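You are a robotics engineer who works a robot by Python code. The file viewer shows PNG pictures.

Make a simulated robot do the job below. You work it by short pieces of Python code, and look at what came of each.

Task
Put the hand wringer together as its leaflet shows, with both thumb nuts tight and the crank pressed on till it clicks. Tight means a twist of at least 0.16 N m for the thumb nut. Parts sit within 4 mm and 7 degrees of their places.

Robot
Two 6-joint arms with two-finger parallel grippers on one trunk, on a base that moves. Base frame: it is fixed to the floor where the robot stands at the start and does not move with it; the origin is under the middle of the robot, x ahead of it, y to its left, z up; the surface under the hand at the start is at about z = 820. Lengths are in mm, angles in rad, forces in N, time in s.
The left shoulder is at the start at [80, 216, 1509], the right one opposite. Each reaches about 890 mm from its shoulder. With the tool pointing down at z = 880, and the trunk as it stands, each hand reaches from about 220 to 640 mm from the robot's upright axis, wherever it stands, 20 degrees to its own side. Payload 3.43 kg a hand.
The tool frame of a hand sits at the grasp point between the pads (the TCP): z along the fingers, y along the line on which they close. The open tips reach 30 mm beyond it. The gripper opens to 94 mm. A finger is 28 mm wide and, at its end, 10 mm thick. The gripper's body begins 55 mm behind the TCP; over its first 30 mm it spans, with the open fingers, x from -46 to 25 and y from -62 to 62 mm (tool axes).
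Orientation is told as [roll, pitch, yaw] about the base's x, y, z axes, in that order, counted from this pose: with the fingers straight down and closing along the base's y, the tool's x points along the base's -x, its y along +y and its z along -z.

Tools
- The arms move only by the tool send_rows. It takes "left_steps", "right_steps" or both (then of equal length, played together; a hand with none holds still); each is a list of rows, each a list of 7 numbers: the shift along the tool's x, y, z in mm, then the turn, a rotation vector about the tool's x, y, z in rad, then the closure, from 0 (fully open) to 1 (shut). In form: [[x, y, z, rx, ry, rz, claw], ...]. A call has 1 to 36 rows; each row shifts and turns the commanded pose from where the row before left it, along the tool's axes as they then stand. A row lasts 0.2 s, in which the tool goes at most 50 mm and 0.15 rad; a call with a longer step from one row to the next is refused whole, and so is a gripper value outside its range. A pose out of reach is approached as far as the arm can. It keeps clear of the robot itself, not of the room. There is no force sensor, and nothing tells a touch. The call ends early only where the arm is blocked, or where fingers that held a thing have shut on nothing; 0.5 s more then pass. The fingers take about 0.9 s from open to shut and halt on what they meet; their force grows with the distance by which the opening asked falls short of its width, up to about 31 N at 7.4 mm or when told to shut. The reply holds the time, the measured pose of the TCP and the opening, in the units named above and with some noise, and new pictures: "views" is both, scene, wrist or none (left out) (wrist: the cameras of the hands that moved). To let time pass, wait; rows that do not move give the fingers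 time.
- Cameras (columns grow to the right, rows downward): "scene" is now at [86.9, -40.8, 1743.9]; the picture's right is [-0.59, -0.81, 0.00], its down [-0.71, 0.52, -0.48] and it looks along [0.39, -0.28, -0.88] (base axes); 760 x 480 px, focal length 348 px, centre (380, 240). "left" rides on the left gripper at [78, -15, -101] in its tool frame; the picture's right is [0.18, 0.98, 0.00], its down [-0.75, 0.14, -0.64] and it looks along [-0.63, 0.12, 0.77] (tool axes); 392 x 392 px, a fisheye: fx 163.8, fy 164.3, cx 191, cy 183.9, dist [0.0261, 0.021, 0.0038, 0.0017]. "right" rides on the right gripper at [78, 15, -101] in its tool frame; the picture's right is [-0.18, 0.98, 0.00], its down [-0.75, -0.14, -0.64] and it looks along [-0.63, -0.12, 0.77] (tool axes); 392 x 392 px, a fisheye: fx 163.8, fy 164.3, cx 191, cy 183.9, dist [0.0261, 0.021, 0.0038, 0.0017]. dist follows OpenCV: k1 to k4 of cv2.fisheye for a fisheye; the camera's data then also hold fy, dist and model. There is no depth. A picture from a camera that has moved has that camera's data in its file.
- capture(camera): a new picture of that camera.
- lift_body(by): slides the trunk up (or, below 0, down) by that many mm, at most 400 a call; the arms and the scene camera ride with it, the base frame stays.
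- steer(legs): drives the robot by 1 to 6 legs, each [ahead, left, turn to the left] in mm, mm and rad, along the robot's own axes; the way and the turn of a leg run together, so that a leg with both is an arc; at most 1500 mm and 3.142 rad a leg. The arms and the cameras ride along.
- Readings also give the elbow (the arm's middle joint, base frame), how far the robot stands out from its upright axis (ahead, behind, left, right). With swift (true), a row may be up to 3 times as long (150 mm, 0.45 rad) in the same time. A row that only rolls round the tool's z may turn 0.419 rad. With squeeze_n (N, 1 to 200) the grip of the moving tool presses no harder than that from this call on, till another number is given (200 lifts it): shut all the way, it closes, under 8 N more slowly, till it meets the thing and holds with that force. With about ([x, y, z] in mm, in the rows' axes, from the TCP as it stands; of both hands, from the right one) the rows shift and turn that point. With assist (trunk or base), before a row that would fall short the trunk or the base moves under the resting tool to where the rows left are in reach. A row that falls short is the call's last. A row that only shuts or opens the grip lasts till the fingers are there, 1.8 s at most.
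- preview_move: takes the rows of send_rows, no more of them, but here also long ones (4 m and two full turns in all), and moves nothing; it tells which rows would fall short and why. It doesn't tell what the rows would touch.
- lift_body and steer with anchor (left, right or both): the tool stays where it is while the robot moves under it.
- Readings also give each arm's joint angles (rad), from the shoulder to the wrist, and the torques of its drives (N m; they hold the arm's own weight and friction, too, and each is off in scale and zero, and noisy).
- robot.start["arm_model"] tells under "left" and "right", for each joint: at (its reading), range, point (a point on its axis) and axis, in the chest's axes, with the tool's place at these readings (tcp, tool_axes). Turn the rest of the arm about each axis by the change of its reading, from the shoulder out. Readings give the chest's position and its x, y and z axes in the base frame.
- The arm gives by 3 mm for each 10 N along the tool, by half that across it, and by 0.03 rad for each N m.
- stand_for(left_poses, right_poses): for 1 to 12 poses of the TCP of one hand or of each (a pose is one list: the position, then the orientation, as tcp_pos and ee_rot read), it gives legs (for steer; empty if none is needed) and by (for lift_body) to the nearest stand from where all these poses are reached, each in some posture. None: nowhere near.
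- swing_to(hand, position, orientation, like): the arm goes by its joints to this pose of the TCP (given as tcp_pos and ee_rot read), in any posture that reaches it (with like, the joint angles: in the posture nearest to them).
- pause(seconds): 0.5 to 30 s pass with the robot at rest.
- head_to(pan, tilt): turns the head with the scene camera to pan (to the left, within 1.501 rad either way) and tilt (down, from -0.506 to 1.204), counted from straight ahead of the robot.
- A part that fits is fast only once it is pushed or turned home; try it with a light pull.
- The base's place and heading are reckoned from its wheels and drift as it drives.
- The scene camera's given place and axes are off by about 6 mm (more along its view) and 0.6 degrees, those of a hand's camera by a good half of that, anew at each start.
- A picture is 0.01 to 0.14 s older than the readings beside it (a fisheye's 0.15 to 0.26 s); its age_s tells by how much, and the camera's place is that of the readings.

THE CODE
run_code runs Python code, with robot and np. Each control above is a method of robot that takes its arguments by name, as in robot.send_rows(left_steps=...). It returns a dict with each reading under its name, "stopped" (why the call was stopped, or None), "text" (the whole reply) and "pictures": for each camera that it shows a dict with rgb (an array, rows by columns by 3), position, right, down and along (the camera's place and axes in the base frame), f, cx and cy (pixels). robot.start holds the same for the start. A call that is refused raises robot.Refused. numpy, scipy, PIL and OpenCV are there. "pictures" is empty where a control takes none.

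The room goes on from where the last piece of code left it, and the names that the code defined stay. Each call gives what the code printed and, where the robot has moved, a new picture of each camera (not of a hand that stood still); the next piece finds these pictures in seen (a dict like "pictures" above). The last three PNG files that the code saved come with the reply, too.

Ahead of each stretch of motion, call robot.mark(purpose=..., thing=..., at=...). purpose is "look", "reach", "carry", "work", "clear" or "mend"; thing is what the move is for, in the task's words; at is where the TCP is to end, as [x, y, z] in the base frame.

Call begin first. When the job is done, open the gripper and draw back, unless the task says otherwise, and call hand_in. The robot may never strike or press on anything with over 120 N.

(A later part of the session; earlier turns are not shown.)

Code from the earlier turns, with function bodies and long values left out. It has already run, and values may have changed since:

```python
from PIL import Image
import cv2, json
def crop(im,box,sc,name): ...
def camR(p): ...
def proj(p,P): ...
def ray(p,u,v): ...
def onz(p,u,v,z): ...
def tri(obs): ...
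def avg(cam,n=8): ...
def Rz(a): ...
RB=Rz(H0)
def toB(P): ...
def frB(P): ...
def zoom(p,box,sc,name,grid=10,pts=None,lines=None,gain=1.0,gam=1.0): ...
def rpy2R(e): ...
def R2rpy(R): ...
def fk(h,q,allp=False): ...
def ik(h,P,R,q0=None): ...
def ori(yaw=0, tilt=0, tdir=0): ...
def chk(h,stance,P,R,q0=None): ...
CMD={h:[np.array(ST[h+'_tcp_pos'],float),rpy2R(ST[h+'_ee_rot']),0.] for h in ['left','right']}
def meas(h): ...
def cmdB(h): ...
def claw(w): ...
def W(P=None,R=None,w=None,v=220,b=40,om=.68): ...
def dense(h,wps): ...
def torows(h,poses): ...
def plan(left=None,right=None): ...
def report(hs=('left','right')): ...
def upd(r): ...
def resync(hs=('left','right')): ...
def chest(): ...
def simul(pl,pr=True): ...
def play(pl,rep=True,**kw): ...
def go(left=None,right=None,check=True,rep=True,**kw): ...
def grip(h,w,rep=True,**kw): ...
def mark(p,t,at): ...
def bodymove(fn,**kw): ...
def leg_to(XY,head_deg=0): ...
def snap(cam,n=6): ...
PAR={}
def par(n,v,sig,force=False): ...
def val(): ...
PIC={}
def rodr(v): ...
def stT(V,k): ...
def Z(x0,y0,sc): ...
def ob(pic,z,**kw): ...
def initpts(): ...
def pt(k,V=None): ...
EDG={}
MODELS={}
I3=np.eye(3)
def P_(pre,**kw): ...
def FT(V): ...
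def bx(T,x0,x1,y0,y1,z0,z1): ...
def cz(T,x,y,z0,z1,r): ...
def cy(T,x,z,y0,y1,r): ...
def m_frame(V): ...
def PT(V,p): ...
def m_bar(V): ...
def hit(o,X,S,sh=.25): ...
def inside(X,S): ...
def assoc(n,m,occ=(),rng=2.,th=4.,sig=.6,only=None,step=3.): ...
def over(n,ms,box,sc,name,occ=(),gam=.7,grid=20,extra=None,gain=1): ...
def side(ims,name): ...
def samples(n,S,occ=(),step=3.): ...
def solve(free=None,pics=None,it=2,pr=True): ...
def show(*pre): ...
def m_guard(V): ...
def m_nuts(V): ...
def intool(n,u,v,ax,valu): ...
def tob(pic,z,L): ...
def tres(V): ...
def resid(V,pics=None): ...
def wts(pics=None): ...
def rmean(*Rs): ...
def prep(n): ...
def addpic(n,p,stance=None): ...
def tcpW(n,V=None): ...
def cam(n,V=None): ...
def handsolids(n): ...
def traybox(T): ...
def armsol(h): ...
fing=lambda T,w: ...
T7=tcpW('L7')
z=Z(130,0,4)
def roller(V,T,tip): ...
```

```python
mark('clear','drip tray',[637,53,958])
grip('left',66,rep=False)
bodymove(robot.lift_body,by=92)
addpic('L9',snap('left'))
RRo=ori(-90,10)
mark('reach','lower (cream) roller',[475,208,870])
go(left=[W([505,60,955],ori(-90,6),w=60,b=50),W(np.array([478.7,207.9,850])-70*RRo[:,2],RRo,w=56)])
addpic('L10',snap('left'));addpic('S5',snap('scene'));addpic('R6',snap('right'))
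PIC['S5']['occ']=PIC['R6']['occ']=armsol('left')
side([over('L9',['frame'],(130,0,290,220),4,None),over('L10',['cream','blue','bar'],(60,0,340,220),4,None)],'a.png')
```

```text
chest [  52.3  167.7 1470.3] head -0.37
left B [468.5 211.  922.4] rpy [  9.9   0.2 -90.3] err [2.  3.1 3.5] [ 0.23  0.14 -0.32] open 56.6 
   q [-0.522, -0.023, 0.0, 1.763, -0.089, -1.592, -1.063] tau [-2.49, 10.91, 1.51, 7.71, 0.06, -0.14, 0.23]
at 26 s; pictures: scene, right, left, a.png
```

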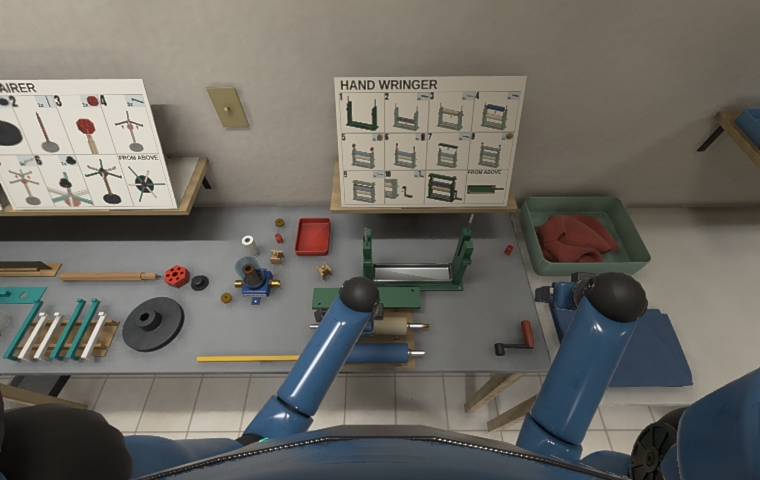

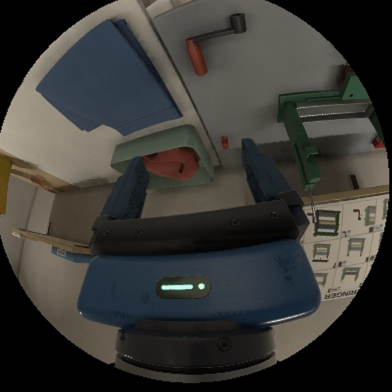

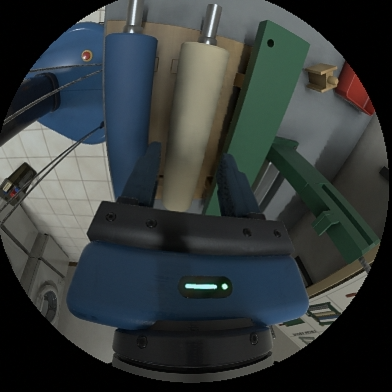

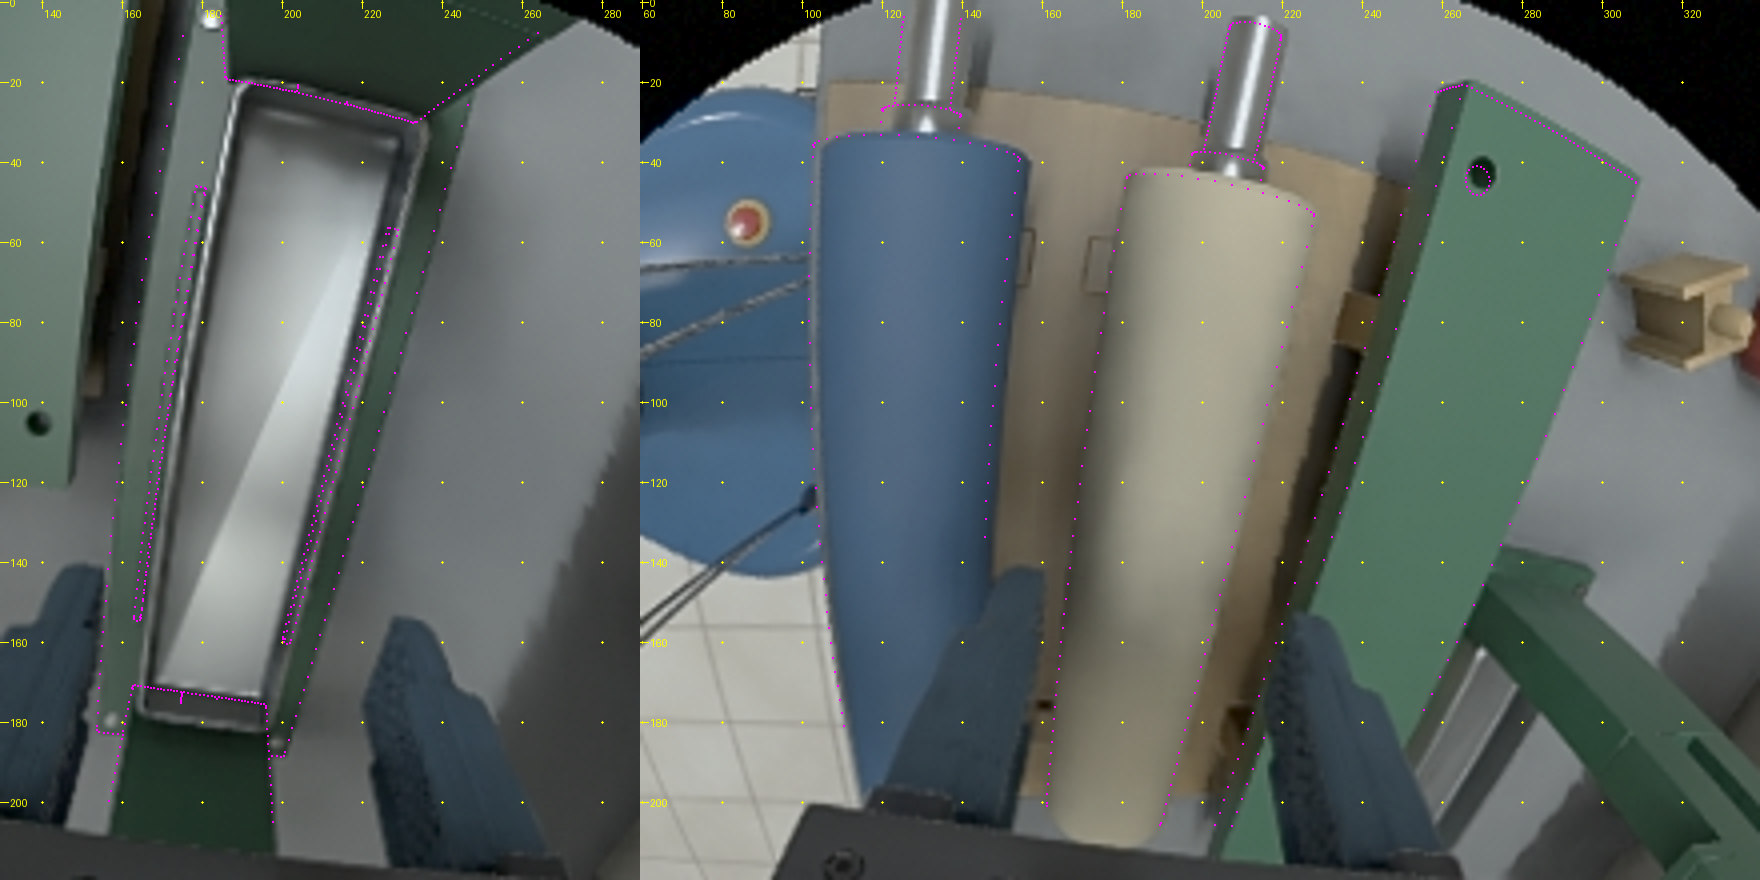

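```python
_assoc=assoc
def assoc(n,m,occ=(),rng=2.,chroma=False,**kw):
    if not chroma: return _assoc(n,m,occ,rng,**kw)
    im=PIC[n]['rgb'];f=im.astype(float)+4;mu=f.mean(-1,keepdims=True);PIC[n]['rgb']=f/mu*150+.15*mu
    try: return _assoc(n,m,occ,rng,**kw)
    finally: PIC[n]['rgb']=im
MODELS['tray']=lambda V:[bx(FT(V),-28.5,28.5,-113.5,113.5,9,32)]
P_('Ro_',r=(24,.7),sr=(7,.4));P_('C_',z=(850,2),x=(478.7,3));P_('U_',z=(850,2),x=(408.5,3));P_('F_',bz=(9.7,.4),rh=(6,.3))
for k in list(EDG):
    if k[1] in('cream','blue'): del EDG[k]
for rng in(2,1.3):
    for n in['L9','L10','S5','R6']: assoc(n,'frame',['bar','tray'],rng,th=3);assoc(n,'bar',['frame'],rng)
    for n in['S2','R0','R1','L0','L2','L6','L9','L10']:
        for m,o in(('cream','blue'),('blue','cream')):
            assoc(n,m,['bar',o],rng,chroma=True,th=4,only=[0,4])
    solve()
show('left','right','F_','T_','B_','C_','U_','Ro_')
def pz(n):
    P,R=tcpW(n);print(n,'tcp',np.round(P,2),np.round(np.degrees(R2rpy(R)),2));return P,R
pz('L10')
side([over('L6',['cream','blue'],(50,30,170,150),6,None),over('L10',['cream','blue','bar'],(95,0,255,120),6,None)],'a.png')
zoom(PIC['L10'],(295,50,350,105),14,'b.png')
```

```text
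n 4878 med 0.33 rms 0.88
n 4901 med 0.3 rms 0.64
left _t0=0.16(0.4) _r0=0.0011(0.002) _t1=0.02(0.6) _r1=0.0052(0.002) _t2=-3.46(0.9) _r2=0.0034(0.001) _f=0.0007(0.002) _cx=-0.47(0.4) _cy=-0.27(0.4)
right _t0=-1.29(0.5) _r0=-0.0068(0.002) _t1=-0.94(0.6) _r1=0.0004(0.003) _t2=-4.16(0.9) _r2=0.0034(0.001) _f=0.0004(0.002) _cx=-0.47(0.4) _cy=-0.39(0.4)
F_ x=636.30(0.4) y=78.71(0.5) a=-0.0004(0.001) bx=44.27(0.1) by=144.30(0.3) bz=8.88(0.3) py=124.80(0.2) pt=9.70(0.07) pd=29.62(0.1) sw=7.73(0.2) zs=107.52(0.6) zt=202.92(0.4) sx=18.88(0.2) zst=270.38(0.7) rx=30.60(0.1) rl=79.41(0.4) rh=5.72(0.2) rw=1.36(0.1) sr=2.03(0.1)
T_ z=820.46(0.8)
B_ x=551.63(0.4) y=208.39(0.5) z=869.52(0.8) a=0.0017(0.002) hx=29.03(0.1) hy=144.68(0.2) t=13.62(0.4) hr=3.54(0.2)
C_ x=478.51(0.4) y=208.20(0.5) z=848.44(0.8) a=0.0017(0.002)
U_ x=408.63(0.4) y=208.00(0.5) z=848.31(0.8) a=-0.0007(0.002)
Ro_ r=23.39(0.08) hl=104.28(0.2) cr=8.50(1) cl=113.50(2) sr=7.00(0.4) sl=146.73(2) tr=4.43(0.3) tl=162.74(0.5)
L10 tcp [468.02 209.31 922.86] [ 10.     0.09 -90.37]
at 26 s; pictures: a.png, b.png
```

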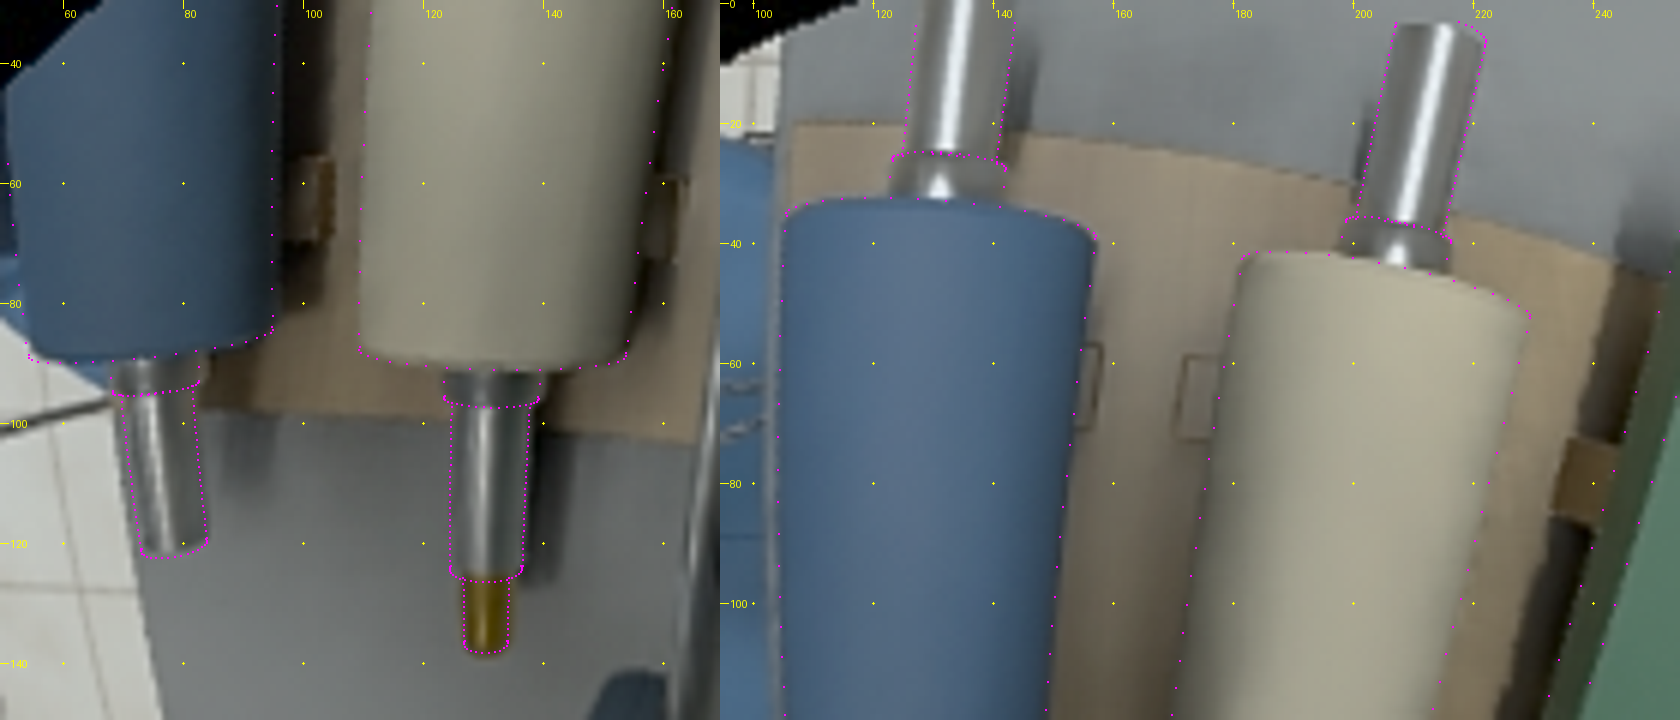

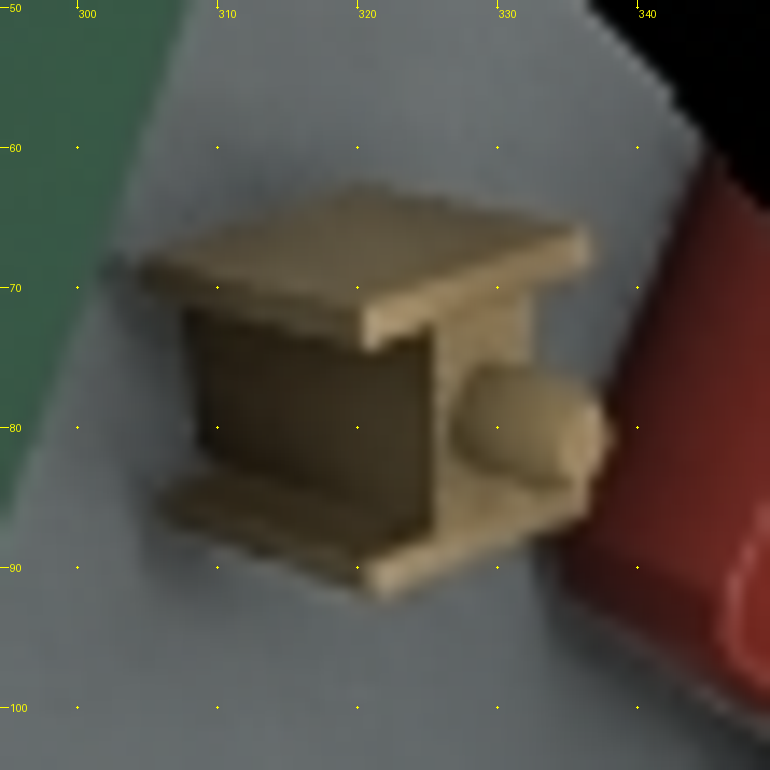

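```python
def rebase(n):
    h=PIC[n]['cam'];P,R=tcpW(n);CMD[h][0]=frB(P);CMD[h][1]=RB@R
rebase('L10')
V=val();ax=PT(V,'C_')[0];GD=19
gp=ax-GD*RRo[:,2]+[.4,0,0]
mark('reach','lower (cream) roller',gp)
go(left=[W(gp-38*RRo[:,2],RRo,w=52,v=60,b=0),W(gp,v=80)])
grip('left',0,squeeze_n=200)
addpic('L11',snap('left'))
mark('carry','lower (cream) roller',[633,78.7,953])
go(left=[W(gp-70*RRo[:,2],v=150,b=30),W([565,100,1118],b=60),W([633.5,78.7,1125],b=12,v=170),W([633.5,78.7,1056],v=110)])
addpic('L12',snap('left'));addpic('R7',snap('right'));addpic('S6',snap('scene'))
```

```text
left B [473.7 208.3 865.5] rpy [ 10.    0.5 -89.8] err [-1.9  0.1 -1.6] [0.46 0.03 0.19] open 52.4 
   q [-0.52, 0.003, 0.0, 1.557, -0.093, -1.412, -1.04] tau [-2.52, 10.88, 1.42, 8.45, 0.05, -0.04, 0.28]
left B [473.9 208.2 865.4] rpy [ 10.3   0.2 -89.9] err [-1.7 -0.  -1.7] [ 0.23 -0.26  0.13] open 47.2 
   q [-0.522, 0.0, 0.0, 1.559, -0.096, -1.408, -1.037] tau [-2.93, 9.0, 1.24, 7.65, 0.5, -0.55, 0.16]
left B [ 635.3   80.1 1054.7] rpy [ 10.    0.1 -89.8] err [ 1.8  1.4 -1.3] [ 0.06 -0.03  0.19] open 47.2 
   q [-0.576, 0.628, 0.0, 1.239, -0.098, -1.721, -1.012] tau [-1.57, 25.07, 0.71, 10.13, -0.03, 0.03, 0.17]
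at 32 s; pictures: scene, left
```

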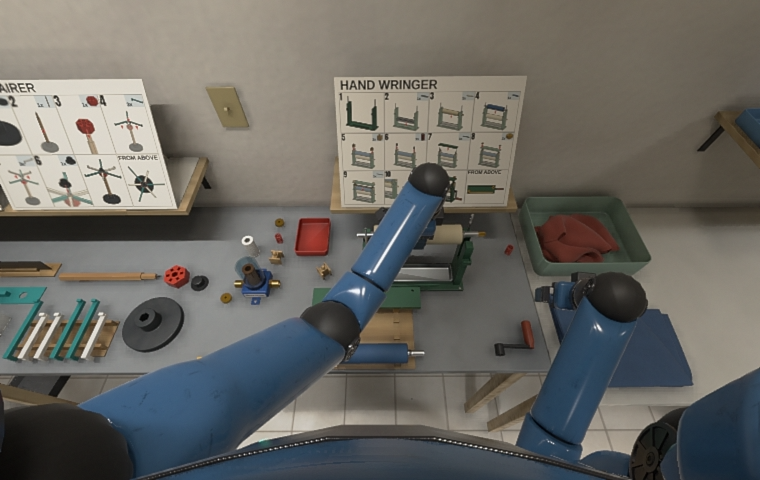

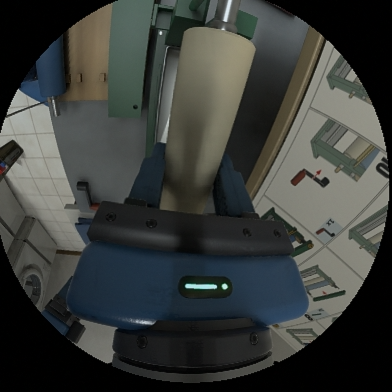

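```python
def heldroller(pre,T,tip):
    P_(pre,x=(T[0],2),y=(T[1],2),z=(T[2],2),a=(0,.01),rx=(0,.03));MODELS[pre]=lambda V:roller(V,PT(V,pre),tip)
P,R=pz('L12');heldroller('C1_',P+GD*R[:,2],True)
PIC['R7']['occ']=PIC['S6']['occ']=armsol('left')
ps=['L12','R7','S6']
for rng in(3,2,1.3):
    for n in ps: assoc(n,'frame',['bar','tray','C1_'],rng,th=3);assoc(n,'bar',['frame','C1_'],rng);assoc(n,'C1_',['frame'],rng,chroma=True)
    solve(free=['C1_','pL12','pR7','pS6'],pics=ps)
show('C1_');pz('L12')
side([over('L12',['frame','C1_'],(160,0,280,100),7,None),over('R7',['frame','C1_'],(280,140,392,220),7,None)],'a.png')
def view(n,target,fov,size,name,up=(0,0,1),gam=.8):
    c=cam(n);f=np.array(target,float)-c['position'];f/=np.linalg.norm(f);rt=np.cross(f,up);rt/=np.linalg.norm(rt);dn=np.cross(f,rt)
    g=np.linspace(-1,1,size)*np.tan(np.radians(fov/2));X=c['position']+100*(f+g[None,:,None]*rt+g[:,None,None]*dn);q=proj(c,X).astype(np.float32)
    I=Image.fromarray(((cv2.remap(c['rgb'],q[...,0],q[...,1],cv2.INTER_CUBIC)/255.)**gam*255).astype(np.uint8))
    if name: I.save(name)
    return I
view('L12',(790,130,1070),90,900,'b.png');
```

```text
L12 tcp [ 634.55   80.06 1054.92] [ 10.06   0.14 -89.79]
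n 732 med 0.41 rms 1.23
n 716 med 0.38 rms 0.86
n 693 med 0.33 rms 0.69
C1_ x=637.66(0.3) y=79.57(0.3) z=1038.46(0.5) a=0.0066(0.003) rx=0.0072(0.006)
L12 tcp [ 634.27   79.94 1054.72] [  9.99   0.11 -89.74]
at 32 s; pictures: a.png, b.png
```

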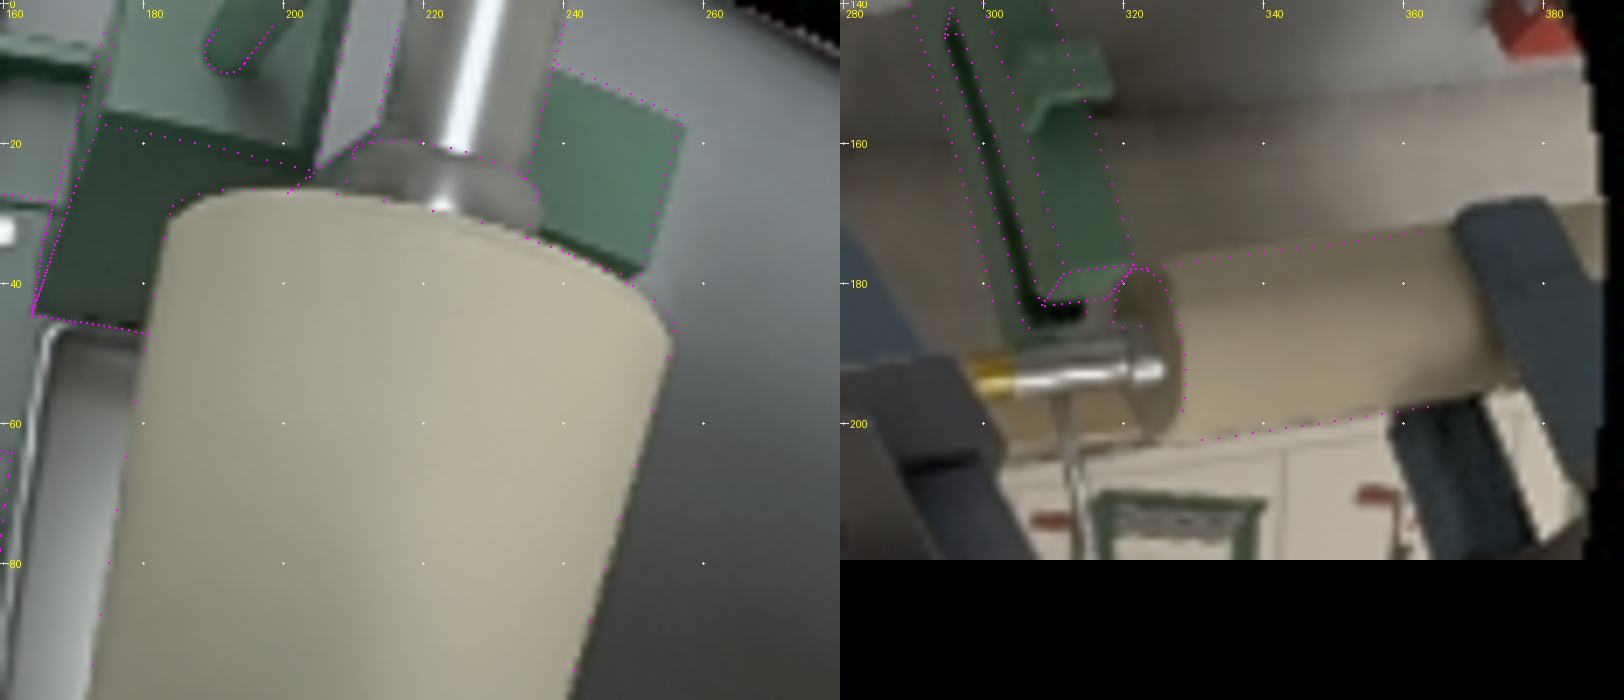

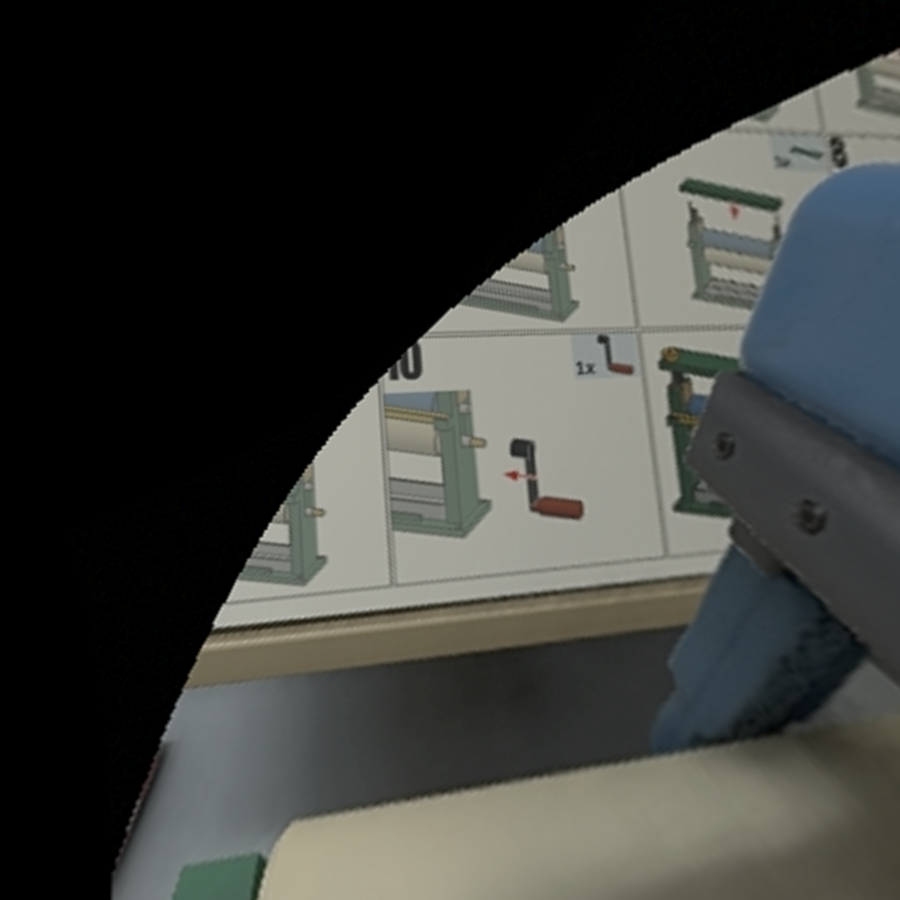

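```python
P_('F_',pt=(9.2,.15),pd=(29.3,.2),sw=(8.1,.2))
for rng in(2,1.5):
    assoc('L12','frame',['bar','tray','C1_'],rng,th=3,step=2.);EDG[('L12','frame')]['w']=1
    solve()
show('left','right','F_','T_','C1_','Ro_');pz('L12')
over('L12',['frame','C1_'],(160,0,280,70),10,'a.png');
```

```text
n 5618 med 0.31 rms 0.67
n 5627 med 0.3 rms 0.66
left _t0=0.11(0.4) _r0=0.0017(0.002) _t1=-0.06(0.5) _r1=0.0061(0.002) _t2=-3.23(0.8) _r2=0.0033(0.001) _f=0.0008(0.002) _cx=-0.35(0.4) _cy=-0.38(0.4)
right _t0=-1.18(0.5) _r0=-0.0070(0.002) _t1=-1.02(0.6) _r1=0.0001(0.002) _t2=-3.96(0.8) _r2=0.0033(0.001) _f=0.0003(0.002) _cx=-0.51(0.4) _cy=-0.36(0.4)
F_ x=636.37(0.4) y=78.59(0.4) a=-0.0006(0.001) bx=44.25(0.1) by=144.09(0.3) bz=8.80(0.3) py=124.75(0.1) pt=9.55(0.06) pd=29.66(0.08) sw=7.95(0.1) zs=107.26(0.6) zt=202.94(0.4) sx=18.80(0.1) zst=270.20(0.6) rx=30.60(0.1) rl=79.76(0.4) rh=5.71(0.2) rw=1.35(0.1) sr=2.53(0.09)
T_ z=820.32(0.8)
C1_ x=637.69(0.5) y=79.57(0.5) z=1038.13(0.8) a=0.0076(0.003) rx=0.0063(0.006)
Ro_ r=23.43(0.08) hl=104.27(0.2) cr=8.61(0.5) cl=113.28(0.5) sr=6.94(0.2) sl=146.72(1) tr=4.38(0.3) tl=162.75(0.5)
L12 tcp [ 634.3    80.01 1054.6 ] [ 10.01   0.1  -89.68]
at 32 s; pictures: a.png
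```

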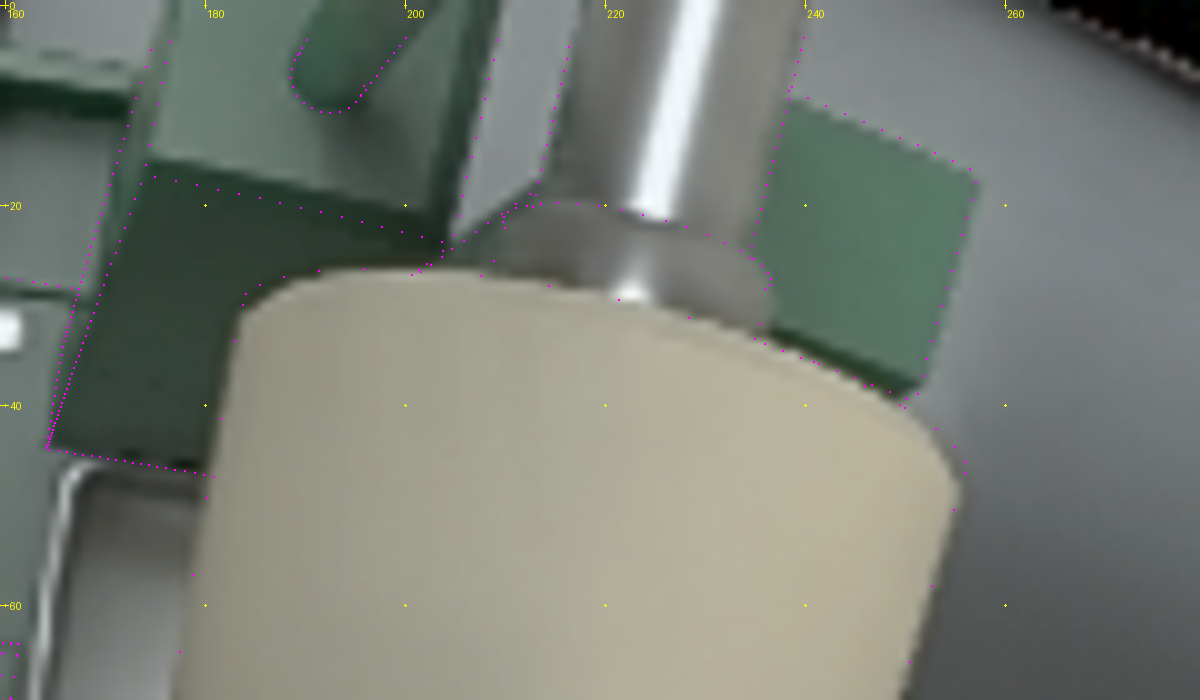

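```python
rebase('L12');P,R=cmdB('left')
R=rodr([0,0,-.007])@R;P=P+[-1.3,-.9,0]
def dz(h): return (meas(h)[0]-cmdB(h)[0])[2]
go(left=[W(P+[0,0,-4],R,v=25,b=1),W(P+[0,0,-18],v=40)])
if dz('left')<3.5:
    zf=P[2]-(1038.1-(820.3+107.3+7))
    go(left=[W([P[0],P[1],zf+10],v=100,b=3),W([P[0],P[1],zf-1],v=40)])
addpic('L13',snap('left'));addpic('R8',snap('right'))
over('R8',['frame'],(265,110,355,190),9,'a.png');
```

```text
left B [ 633.8   77.8 1039.6] rpy [ 10.1  -0.7 -89.9] err [ 0.8 -1.3  3. ] [-0.79 -0.08  0.22] open 47.2 
   q [-0.576, 0.618, 0.0, 1.21, -0.087, -1.672, -1.007] tau [-2.54, 21.93, 1.67, 8.77, -0.01, -0.38, -0.06]
left B [632.9  78.5 953. ] rpy [ 10.1   0.3 -90.1] err [-0.1 -0.6  2.9] [ 0.19 -0.08 -0.01] open 47.4 
   q [-0.583, 0.616, 0.0, 0.942, -0.105, -1.412, -0.979] tau [-3.32, 19.33, 1.76, 7.81, 0.55, -0.46, 0.05]
at 35 s; pictures: scene, left, a.png
```

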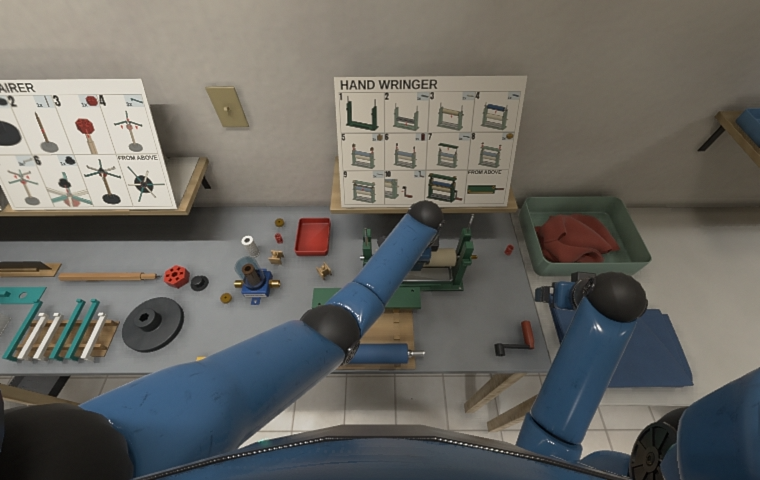

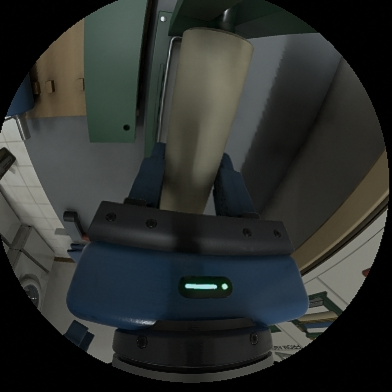

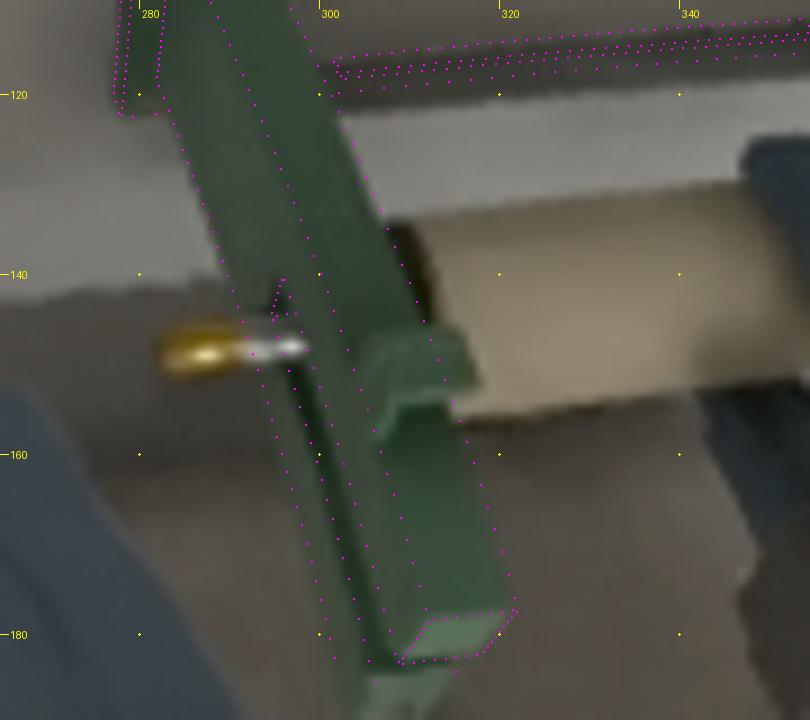

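```python
P,R=pz('L13');heldroller('C2_',P+17*R[:,2],True)
PIC['R8']['occ']=armsol('left');ps=['L13','R8']
for rng in(3,2,1.3):
    for n in ps: assoc(n,'frame',['bar','tray','C2_'],rng,th=3);assoc(n,'bar',['frame','C2_'],rng);assoc(n,'C2_',['frame'],rng,chroma=True)
    solve(free=['C2_','pL13','pR8'],pics=ps,pr=False)
show('C2_')
assert abs(PAR['C2_z'][0]-935.5)<2.5 and abs(PAR['C2_rx'][0])<.02
mark('clear','lower (cream) roller',[624,78,1005])
grip('left',58,rep=False)
P=cmdB('left')[0];ax=PT(val(),'U_')[0]
mark('reach','upper (blue) roller',ax-GD*RRo[:,2])
go(left=[W(P-62*RRo[:,2],v=150,b=18),W([480,90,995],RRo,b=60),W(ax-68*RRo[:,2]+[1.5,0,0],w=62)])
addpic('L14',snap('left'));addpic('S7',snap('scene'));addpic('R9',snap('right'))
PIC['S7']['occ']=PIC['R9']['occ']=armsol('left')
for rng in(3,2,1.3):
    assoc('L14','blue',[],rng,chroma=True);assoc('L14','bar',[],rng);assoc('L14','frame',['bar','tray','C2_'],rng,th=3)
    solve(free=['pL14'],pics=['L14'])
pz('L14');
```

```text
L13 tcp [632.34  77.68 952.76] [ 10.12   0.31 -90.07]
C2_ x=635.12(0.3) y=77.49(0.3) z=937.52(0.5) a=0.0020(0.003) rx=-0.0173(0.006)
left B [398.1 209.7 915.6] rpy [ 10.3   0.2 -90. ] err [-0.2  1.8  0.6] [ 0.17 -0.26 -0.04] open 61.5 
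   q [-0.648, -0.185, 0.0, 1.902, -0.108, -1.574, -0.932] tau [-2.69, 7.58, 1.19, 7.38, -0.05, -0.24, 0.21]
n 346 med 0.31 rms 0.9
n 343 med 0.39 rms 0.68
n 336 med 0.3 rms 0.55
L14 tcp [397.72 209.06 915.71] [ 10.25   0.08 -90.14]
at 38 s; pictures: scene, left
```

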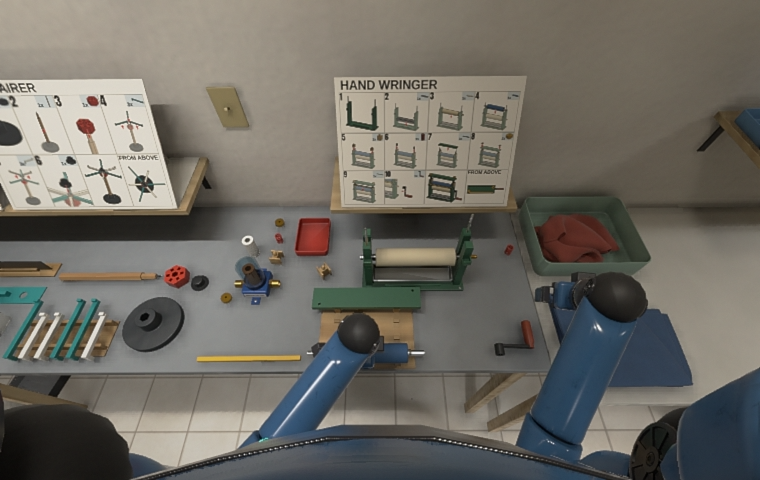

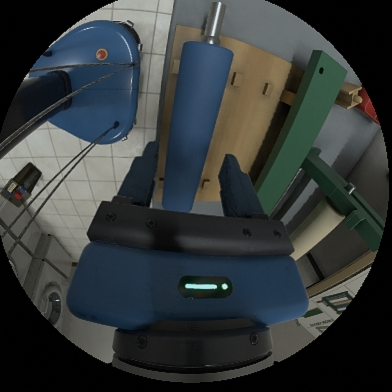

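```python
rebase('L14');gp=ax-GD*RRo[:,2]
go(left=[W(gp,RRo,v=100)])
grip('left',0,squeeze_n=200)
mark('carry','upper (blue) roller',[633,78.7,1000])
go(left=[W(gp-70*RRo[:,2],v=150,b=30),W([565,100,1118],b=60),W([631.8,78.3,1125],b=12,v=170),W([631.8,78.3,1054],v=110)])
addpic('L15',snap('left'));addpic('R10',snap('right'));addpic('S8',snap('scene'))
P,R=pz('L15');heldroller('U1_',P+17*R[:,2],False)
heldroller('C2_',[636.4,78.6,935.5],True)
for k in[('L13','C2_'),('R8','C2_')]: EDG.pop(k)
PIC['R10']['occ']=PIC['S8']['occ']=armsol('left')
ps=['L15','R10','S8']
for rng in(3,2,1.3):
    for n in ps: assoc(n,'frame',['bar','tray','U1_','C2_'],rng,th=3);assoc(n,'bar',['frame','U1_'],rng);assoc(n,'U1_',['frame'],rng,chroma=True)
    solve(free=['U1_','pL15','pR10','pS8'],pics=ps,pr=False)
    for n in['L14','S7','R9']: assoc(n,'C2_',['frame'],rng,chroma=True);assoc(n,'frame',['bar','tray','C2_'],rng,th=3)
    solve(free=['C2_','pS7','pR9'],pics=['L14','S7','R9'],pr=False)
show('U1_','C2_');pz('L15')
side([over('L15',['frame','U1_'],(160,0,280,100),7,None),over('R10',['frame','U1_','C2_'],(280,130,392,220),7,None)],'a.png')
```

```text
left B [404.1 206.7 866.5] rpy [  9.8   0.1 -90.1] err [-1.3 -1.2 -0.3] [ 0.11  0.2  -0.1 ] open 61.5 
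   q [-0.637, -0.154, 0.0, 1.721, -0.103, -1.429, -0.927] tau [-1.86, 7.36, 0.88, 8.41, 0.05, -0.1, 0.17]
left B [404.8 206.6 865.1] rpy [  9.6   0.1 -90.2] err [-0.5 -1.2 -1.7] [ 0.06  0.37 -0.15] open 47.5 
   q [-0.637, -0.154, 0.0, 1.716, -0.103, -1.429, -0.927] tau [-2.01, 8.94, 1.48, 8.82, -0.1, 0.11, 0.23]
left 15 rows maxerr 2.1 at 8 qend [-0.58  0.63  0.    1.24 -0.1  -1.72 -1.01] qmin [-0.65 -0.18  0.    1.24 -0.11 -2.01 -1.03] qmax [-0.58  0.67  0.    1.96 -0.1  -1.47 -0.93] elbow low [ 141.  375. 1106.]
Traceback (most recent call last):
  File "code32", line 6, in <module>
    go(left=[W(gp-70*RRo[:,2],v=150,b=30),W([565,100,1118],b=60),W([631.8,78.3,1125],b=12,v=170),W([631.8,78.3,1054],v=110)])
    ~~^^^^^^^^^^^^^^^^^^^^^^^^^^^^^^^^^^^^^^^^^^^^^^^^^^^^^^^^^^^^^^^^^^^^^^^^^^^^^^^^^^^^^^^^^^^^^^^^^^^^^^^^^^^^^^^^^^^^^^^
  File "code6", line 79, in go
    simul(pl);raise RuntimeError('out of reach by model')
              ^^^^^^^^^^^^^^^^^^^^^^^^^^^^^^^^^^^^^^^^^^^
RuntimeError: out of reach by model
at 41 s; pictures: scene, left
```

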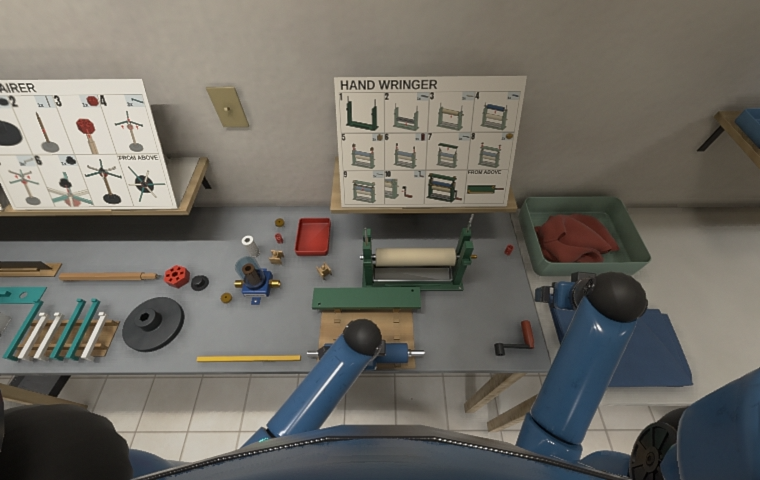

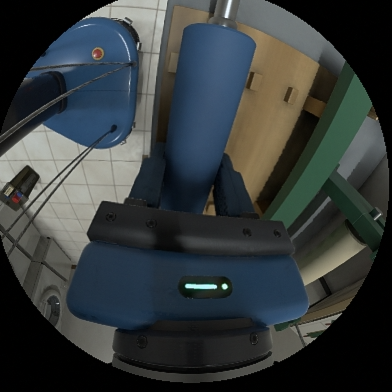

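```python
go(left=[W(gp+[0,0,55],v=150,b=25),W([567,88,1117],b=60),W([632.3,78.3,1125],b=12,v=170),W([632.3,78.3,1054],v=110)])
addpic('L15',snap('left'));addpic('R10',snap('right'));addpic('S8',snap('scene'))
P,R=pz('L15');heldroller('U1_',P+17*R[:,2],False)
heldroller('C2_',[636.4,78.6,935.5],True)
for k in[('L13','C2_'),('R8','C2_')]: EDG.pop(k)
PIC['R10']['occ']=PIC['S8']['occ']=armsol('left')
ps=['L15','R10','S8']
for rng in(3,2,1.3):
    for n in ps: assoc(n,'frame',['bar','tray','U1_','C2_'],rng,th=3);assoc(n,'bar',['frame','U1_'],rng);assoc(n,'U1_',['frame'],rng,chroma=True)
    solve(free=['U1_','pL15','pR10','pS8'],pics=ps,pr=False)
    for n in['L14','S7','R9']: assoc(n,'C2_',['frame'],rng,chroma=True);assoc(n,'frame',['bar','tray','C2_'],rng,th=3)
    solve(free=['C2_','pS7','pR9'],pics=['L14','S7','R9'],pr=False)
show('U1_','C2_');pz('L15')
side([over('L15',['frame','U1_'],(160,0,280,100),7,None),over('R10',['frame','U1_','C2_'],(280,130,392,220),7,None)],'a.png')
```

```text
left B [ 633.3   78.4 1053.1] rpy [  9.9  -0.2 -90.1] err [ 1.   0.1 -0.9] [-0.23  0.09 -0.1 ] open 47.5 
   q [-0.578, 0.623, 0.0, 1.244, -0.091, -1.719, -1.012] tau [-2.29, 25.52, 1.53, 10.34, -0.03, 0.14, 0.21]
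L15 tcp [ 632.45   77.38 1052.89] [  9.92  -0.24 -90.12]
U1_ x=635.70(0.3) y=78.24(0.3) z=1036.34(0.4) a=0.0054(0.003) rx=0.0108(0.006)
C2_ x=637.10(0.7) y=78.32(0.4) z=935.08(0.5) a=-0.0056(0.006) rx=-0.0112(0.005)
L15 tcp [ 632.14   77.11 1052.84] [  9.83  -0.21 -90.12]
at 44 s; pictures: scene, left, a.png
```

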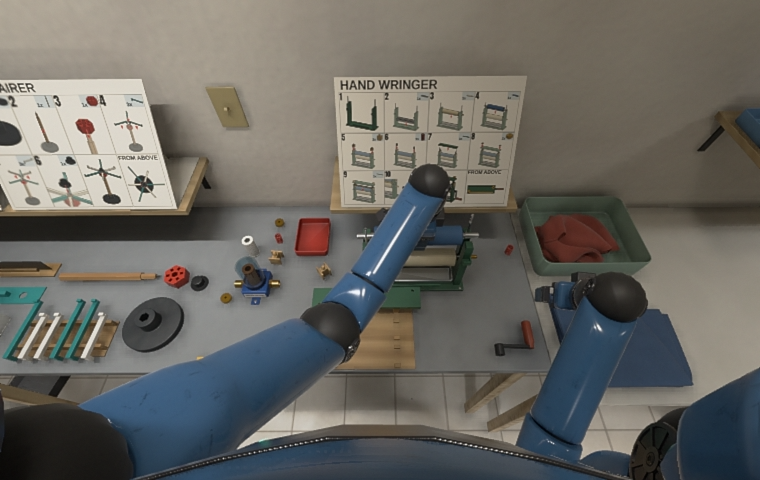

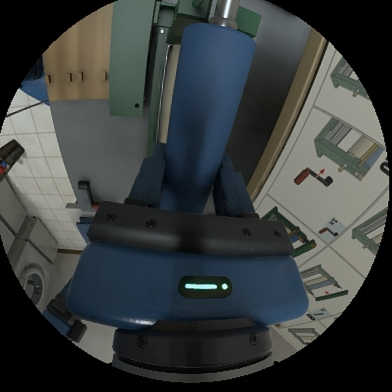

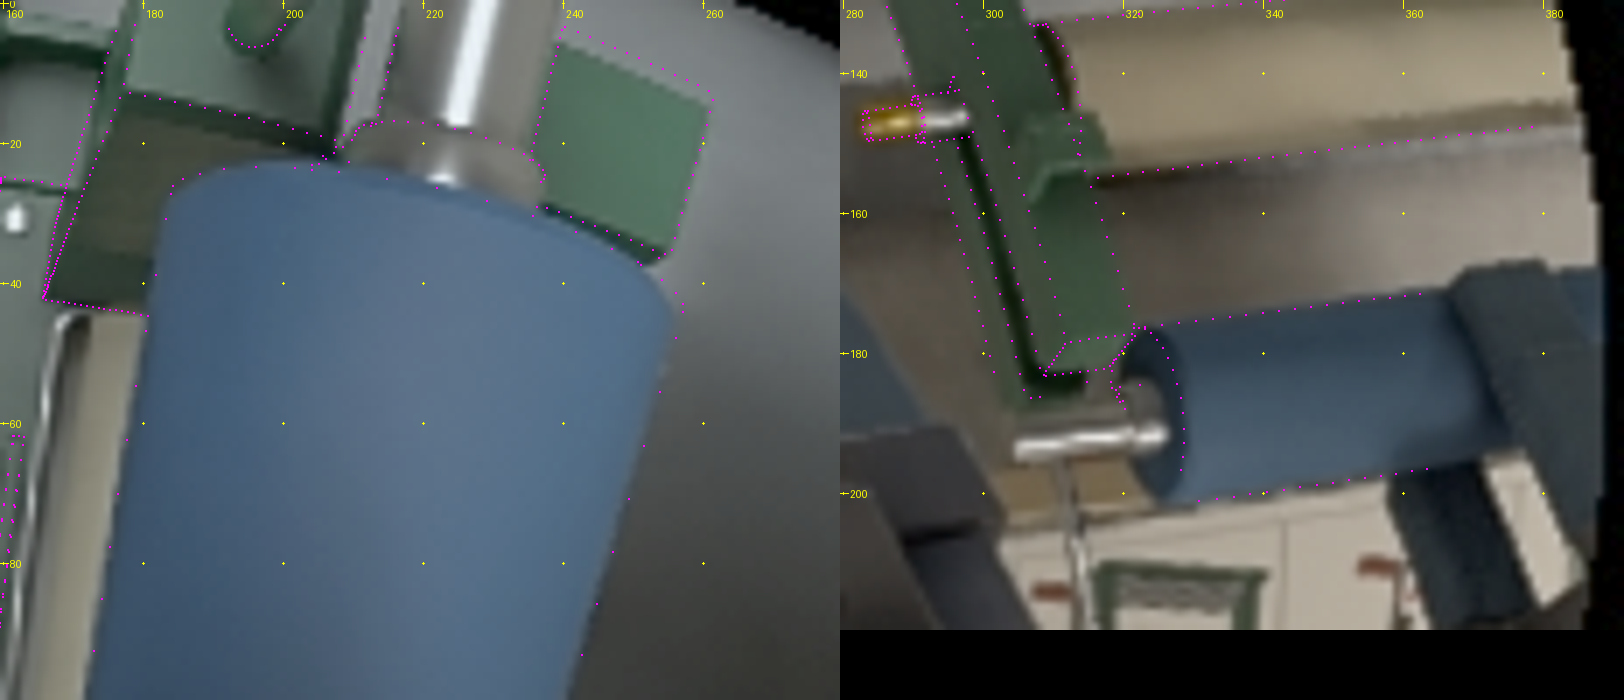

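```python
rebase('L15');P,R=cmdB('left')
P=P+[.7,.4,0]
go(left=[W(P+[0,0,-3],R,v=25,b=1),W(P+[0,0,-18],v=40)])
if dz('left')<3.5:
    zf=P[2]-(1036.3-(935.3+46.8))
    go(left=[W([P[0],P[1],zf+8],v=80,b=3),W([P[0],P[1],zf],v=40)])
addpic('R11',snap('right'))
over('R11',['frame','C2_',roller(val(),(np.array([636.4,78.6,982]),I3),False)],(265,110,385,190),8,'a.png');
```

```text
left B [ 633.2   77.7 1037.3] rpy [ 10.1   1.1 -90.3] err [0.4 0.1 2.5] [ 1.36 -0.26 -0.15] open 47.7 
   q [-0.585, 0.628, 0.0, 1.187, -0.112, -1.677, -1.012] tau [-3.67, 21.81, 1.51, 8.83, 1.06, 0.3, 0.44]
left B [ 632.9   78.5 1005. ] rpy [ 10.3  -0.6 -90.2] err [0.1 1.  6.4] [-0.42 -0.49 -0.09] open 47.4 
   q [-0.578, 0.609, 0.0, 1.112, -0.089, -1.567, -1.002] tau [-3.55, 15.83, 0.71, 5.95, 0.8, -0.7, 0.16]
at 47 s; pictures: scene, left, a.png
```

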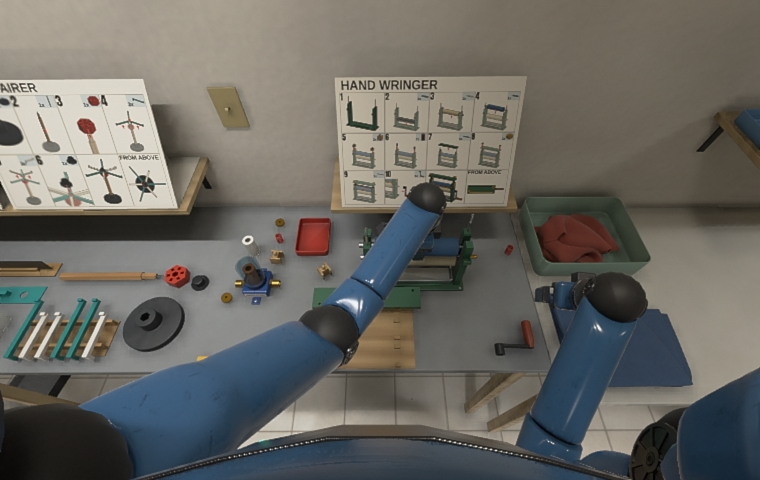

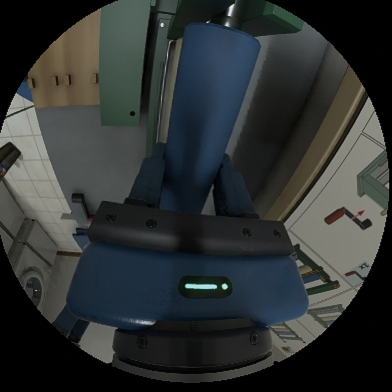

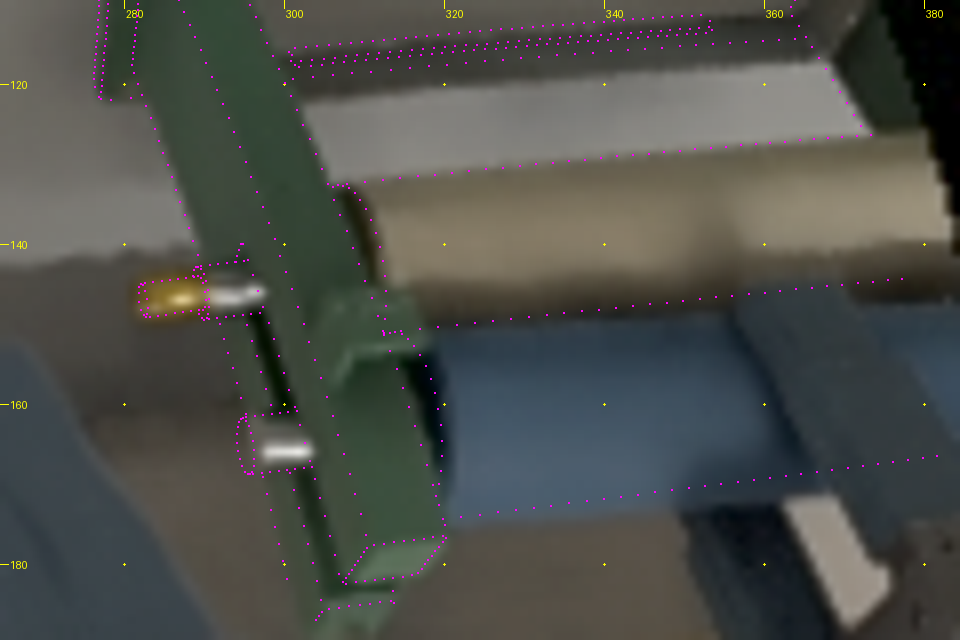

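```python
addpic('L16',snap('left'))
P,R=pz('L16');heldroller('U2_',P+17*R[:,2],False);P_('U2_',rx=(.06,.04))
PIC['R11']['occ']=armsol('left');ps=['L16','R11']
for rng in(3,2,1.3):
    for n in ps: assoc(n,'frame',['bar','tray','C2_','U2_'],rng,th=3);assoc(n,'bar',['frame','U2_'],rng);assoc(n,'U2_',['frame'],rng,chroma=True)
    solve(free=['U2_','pL16','pR11'],pics=ps,pr=False)
show('U2_')
over('L16',['frame','U2_'],(160,0,290,80),9,'a.png',gam=.6);
```

```text
L16 tcp [ 632.94   77.56 1005.03] [ 10.26  -0.6  -90.2 ]
U2_ x=635.77(0.3) y=78.34(0.3) z=987.55(0.5) a=0.0024(0.003) rx=0.0576(0.005)
at 47 s; pictures: a.png
```

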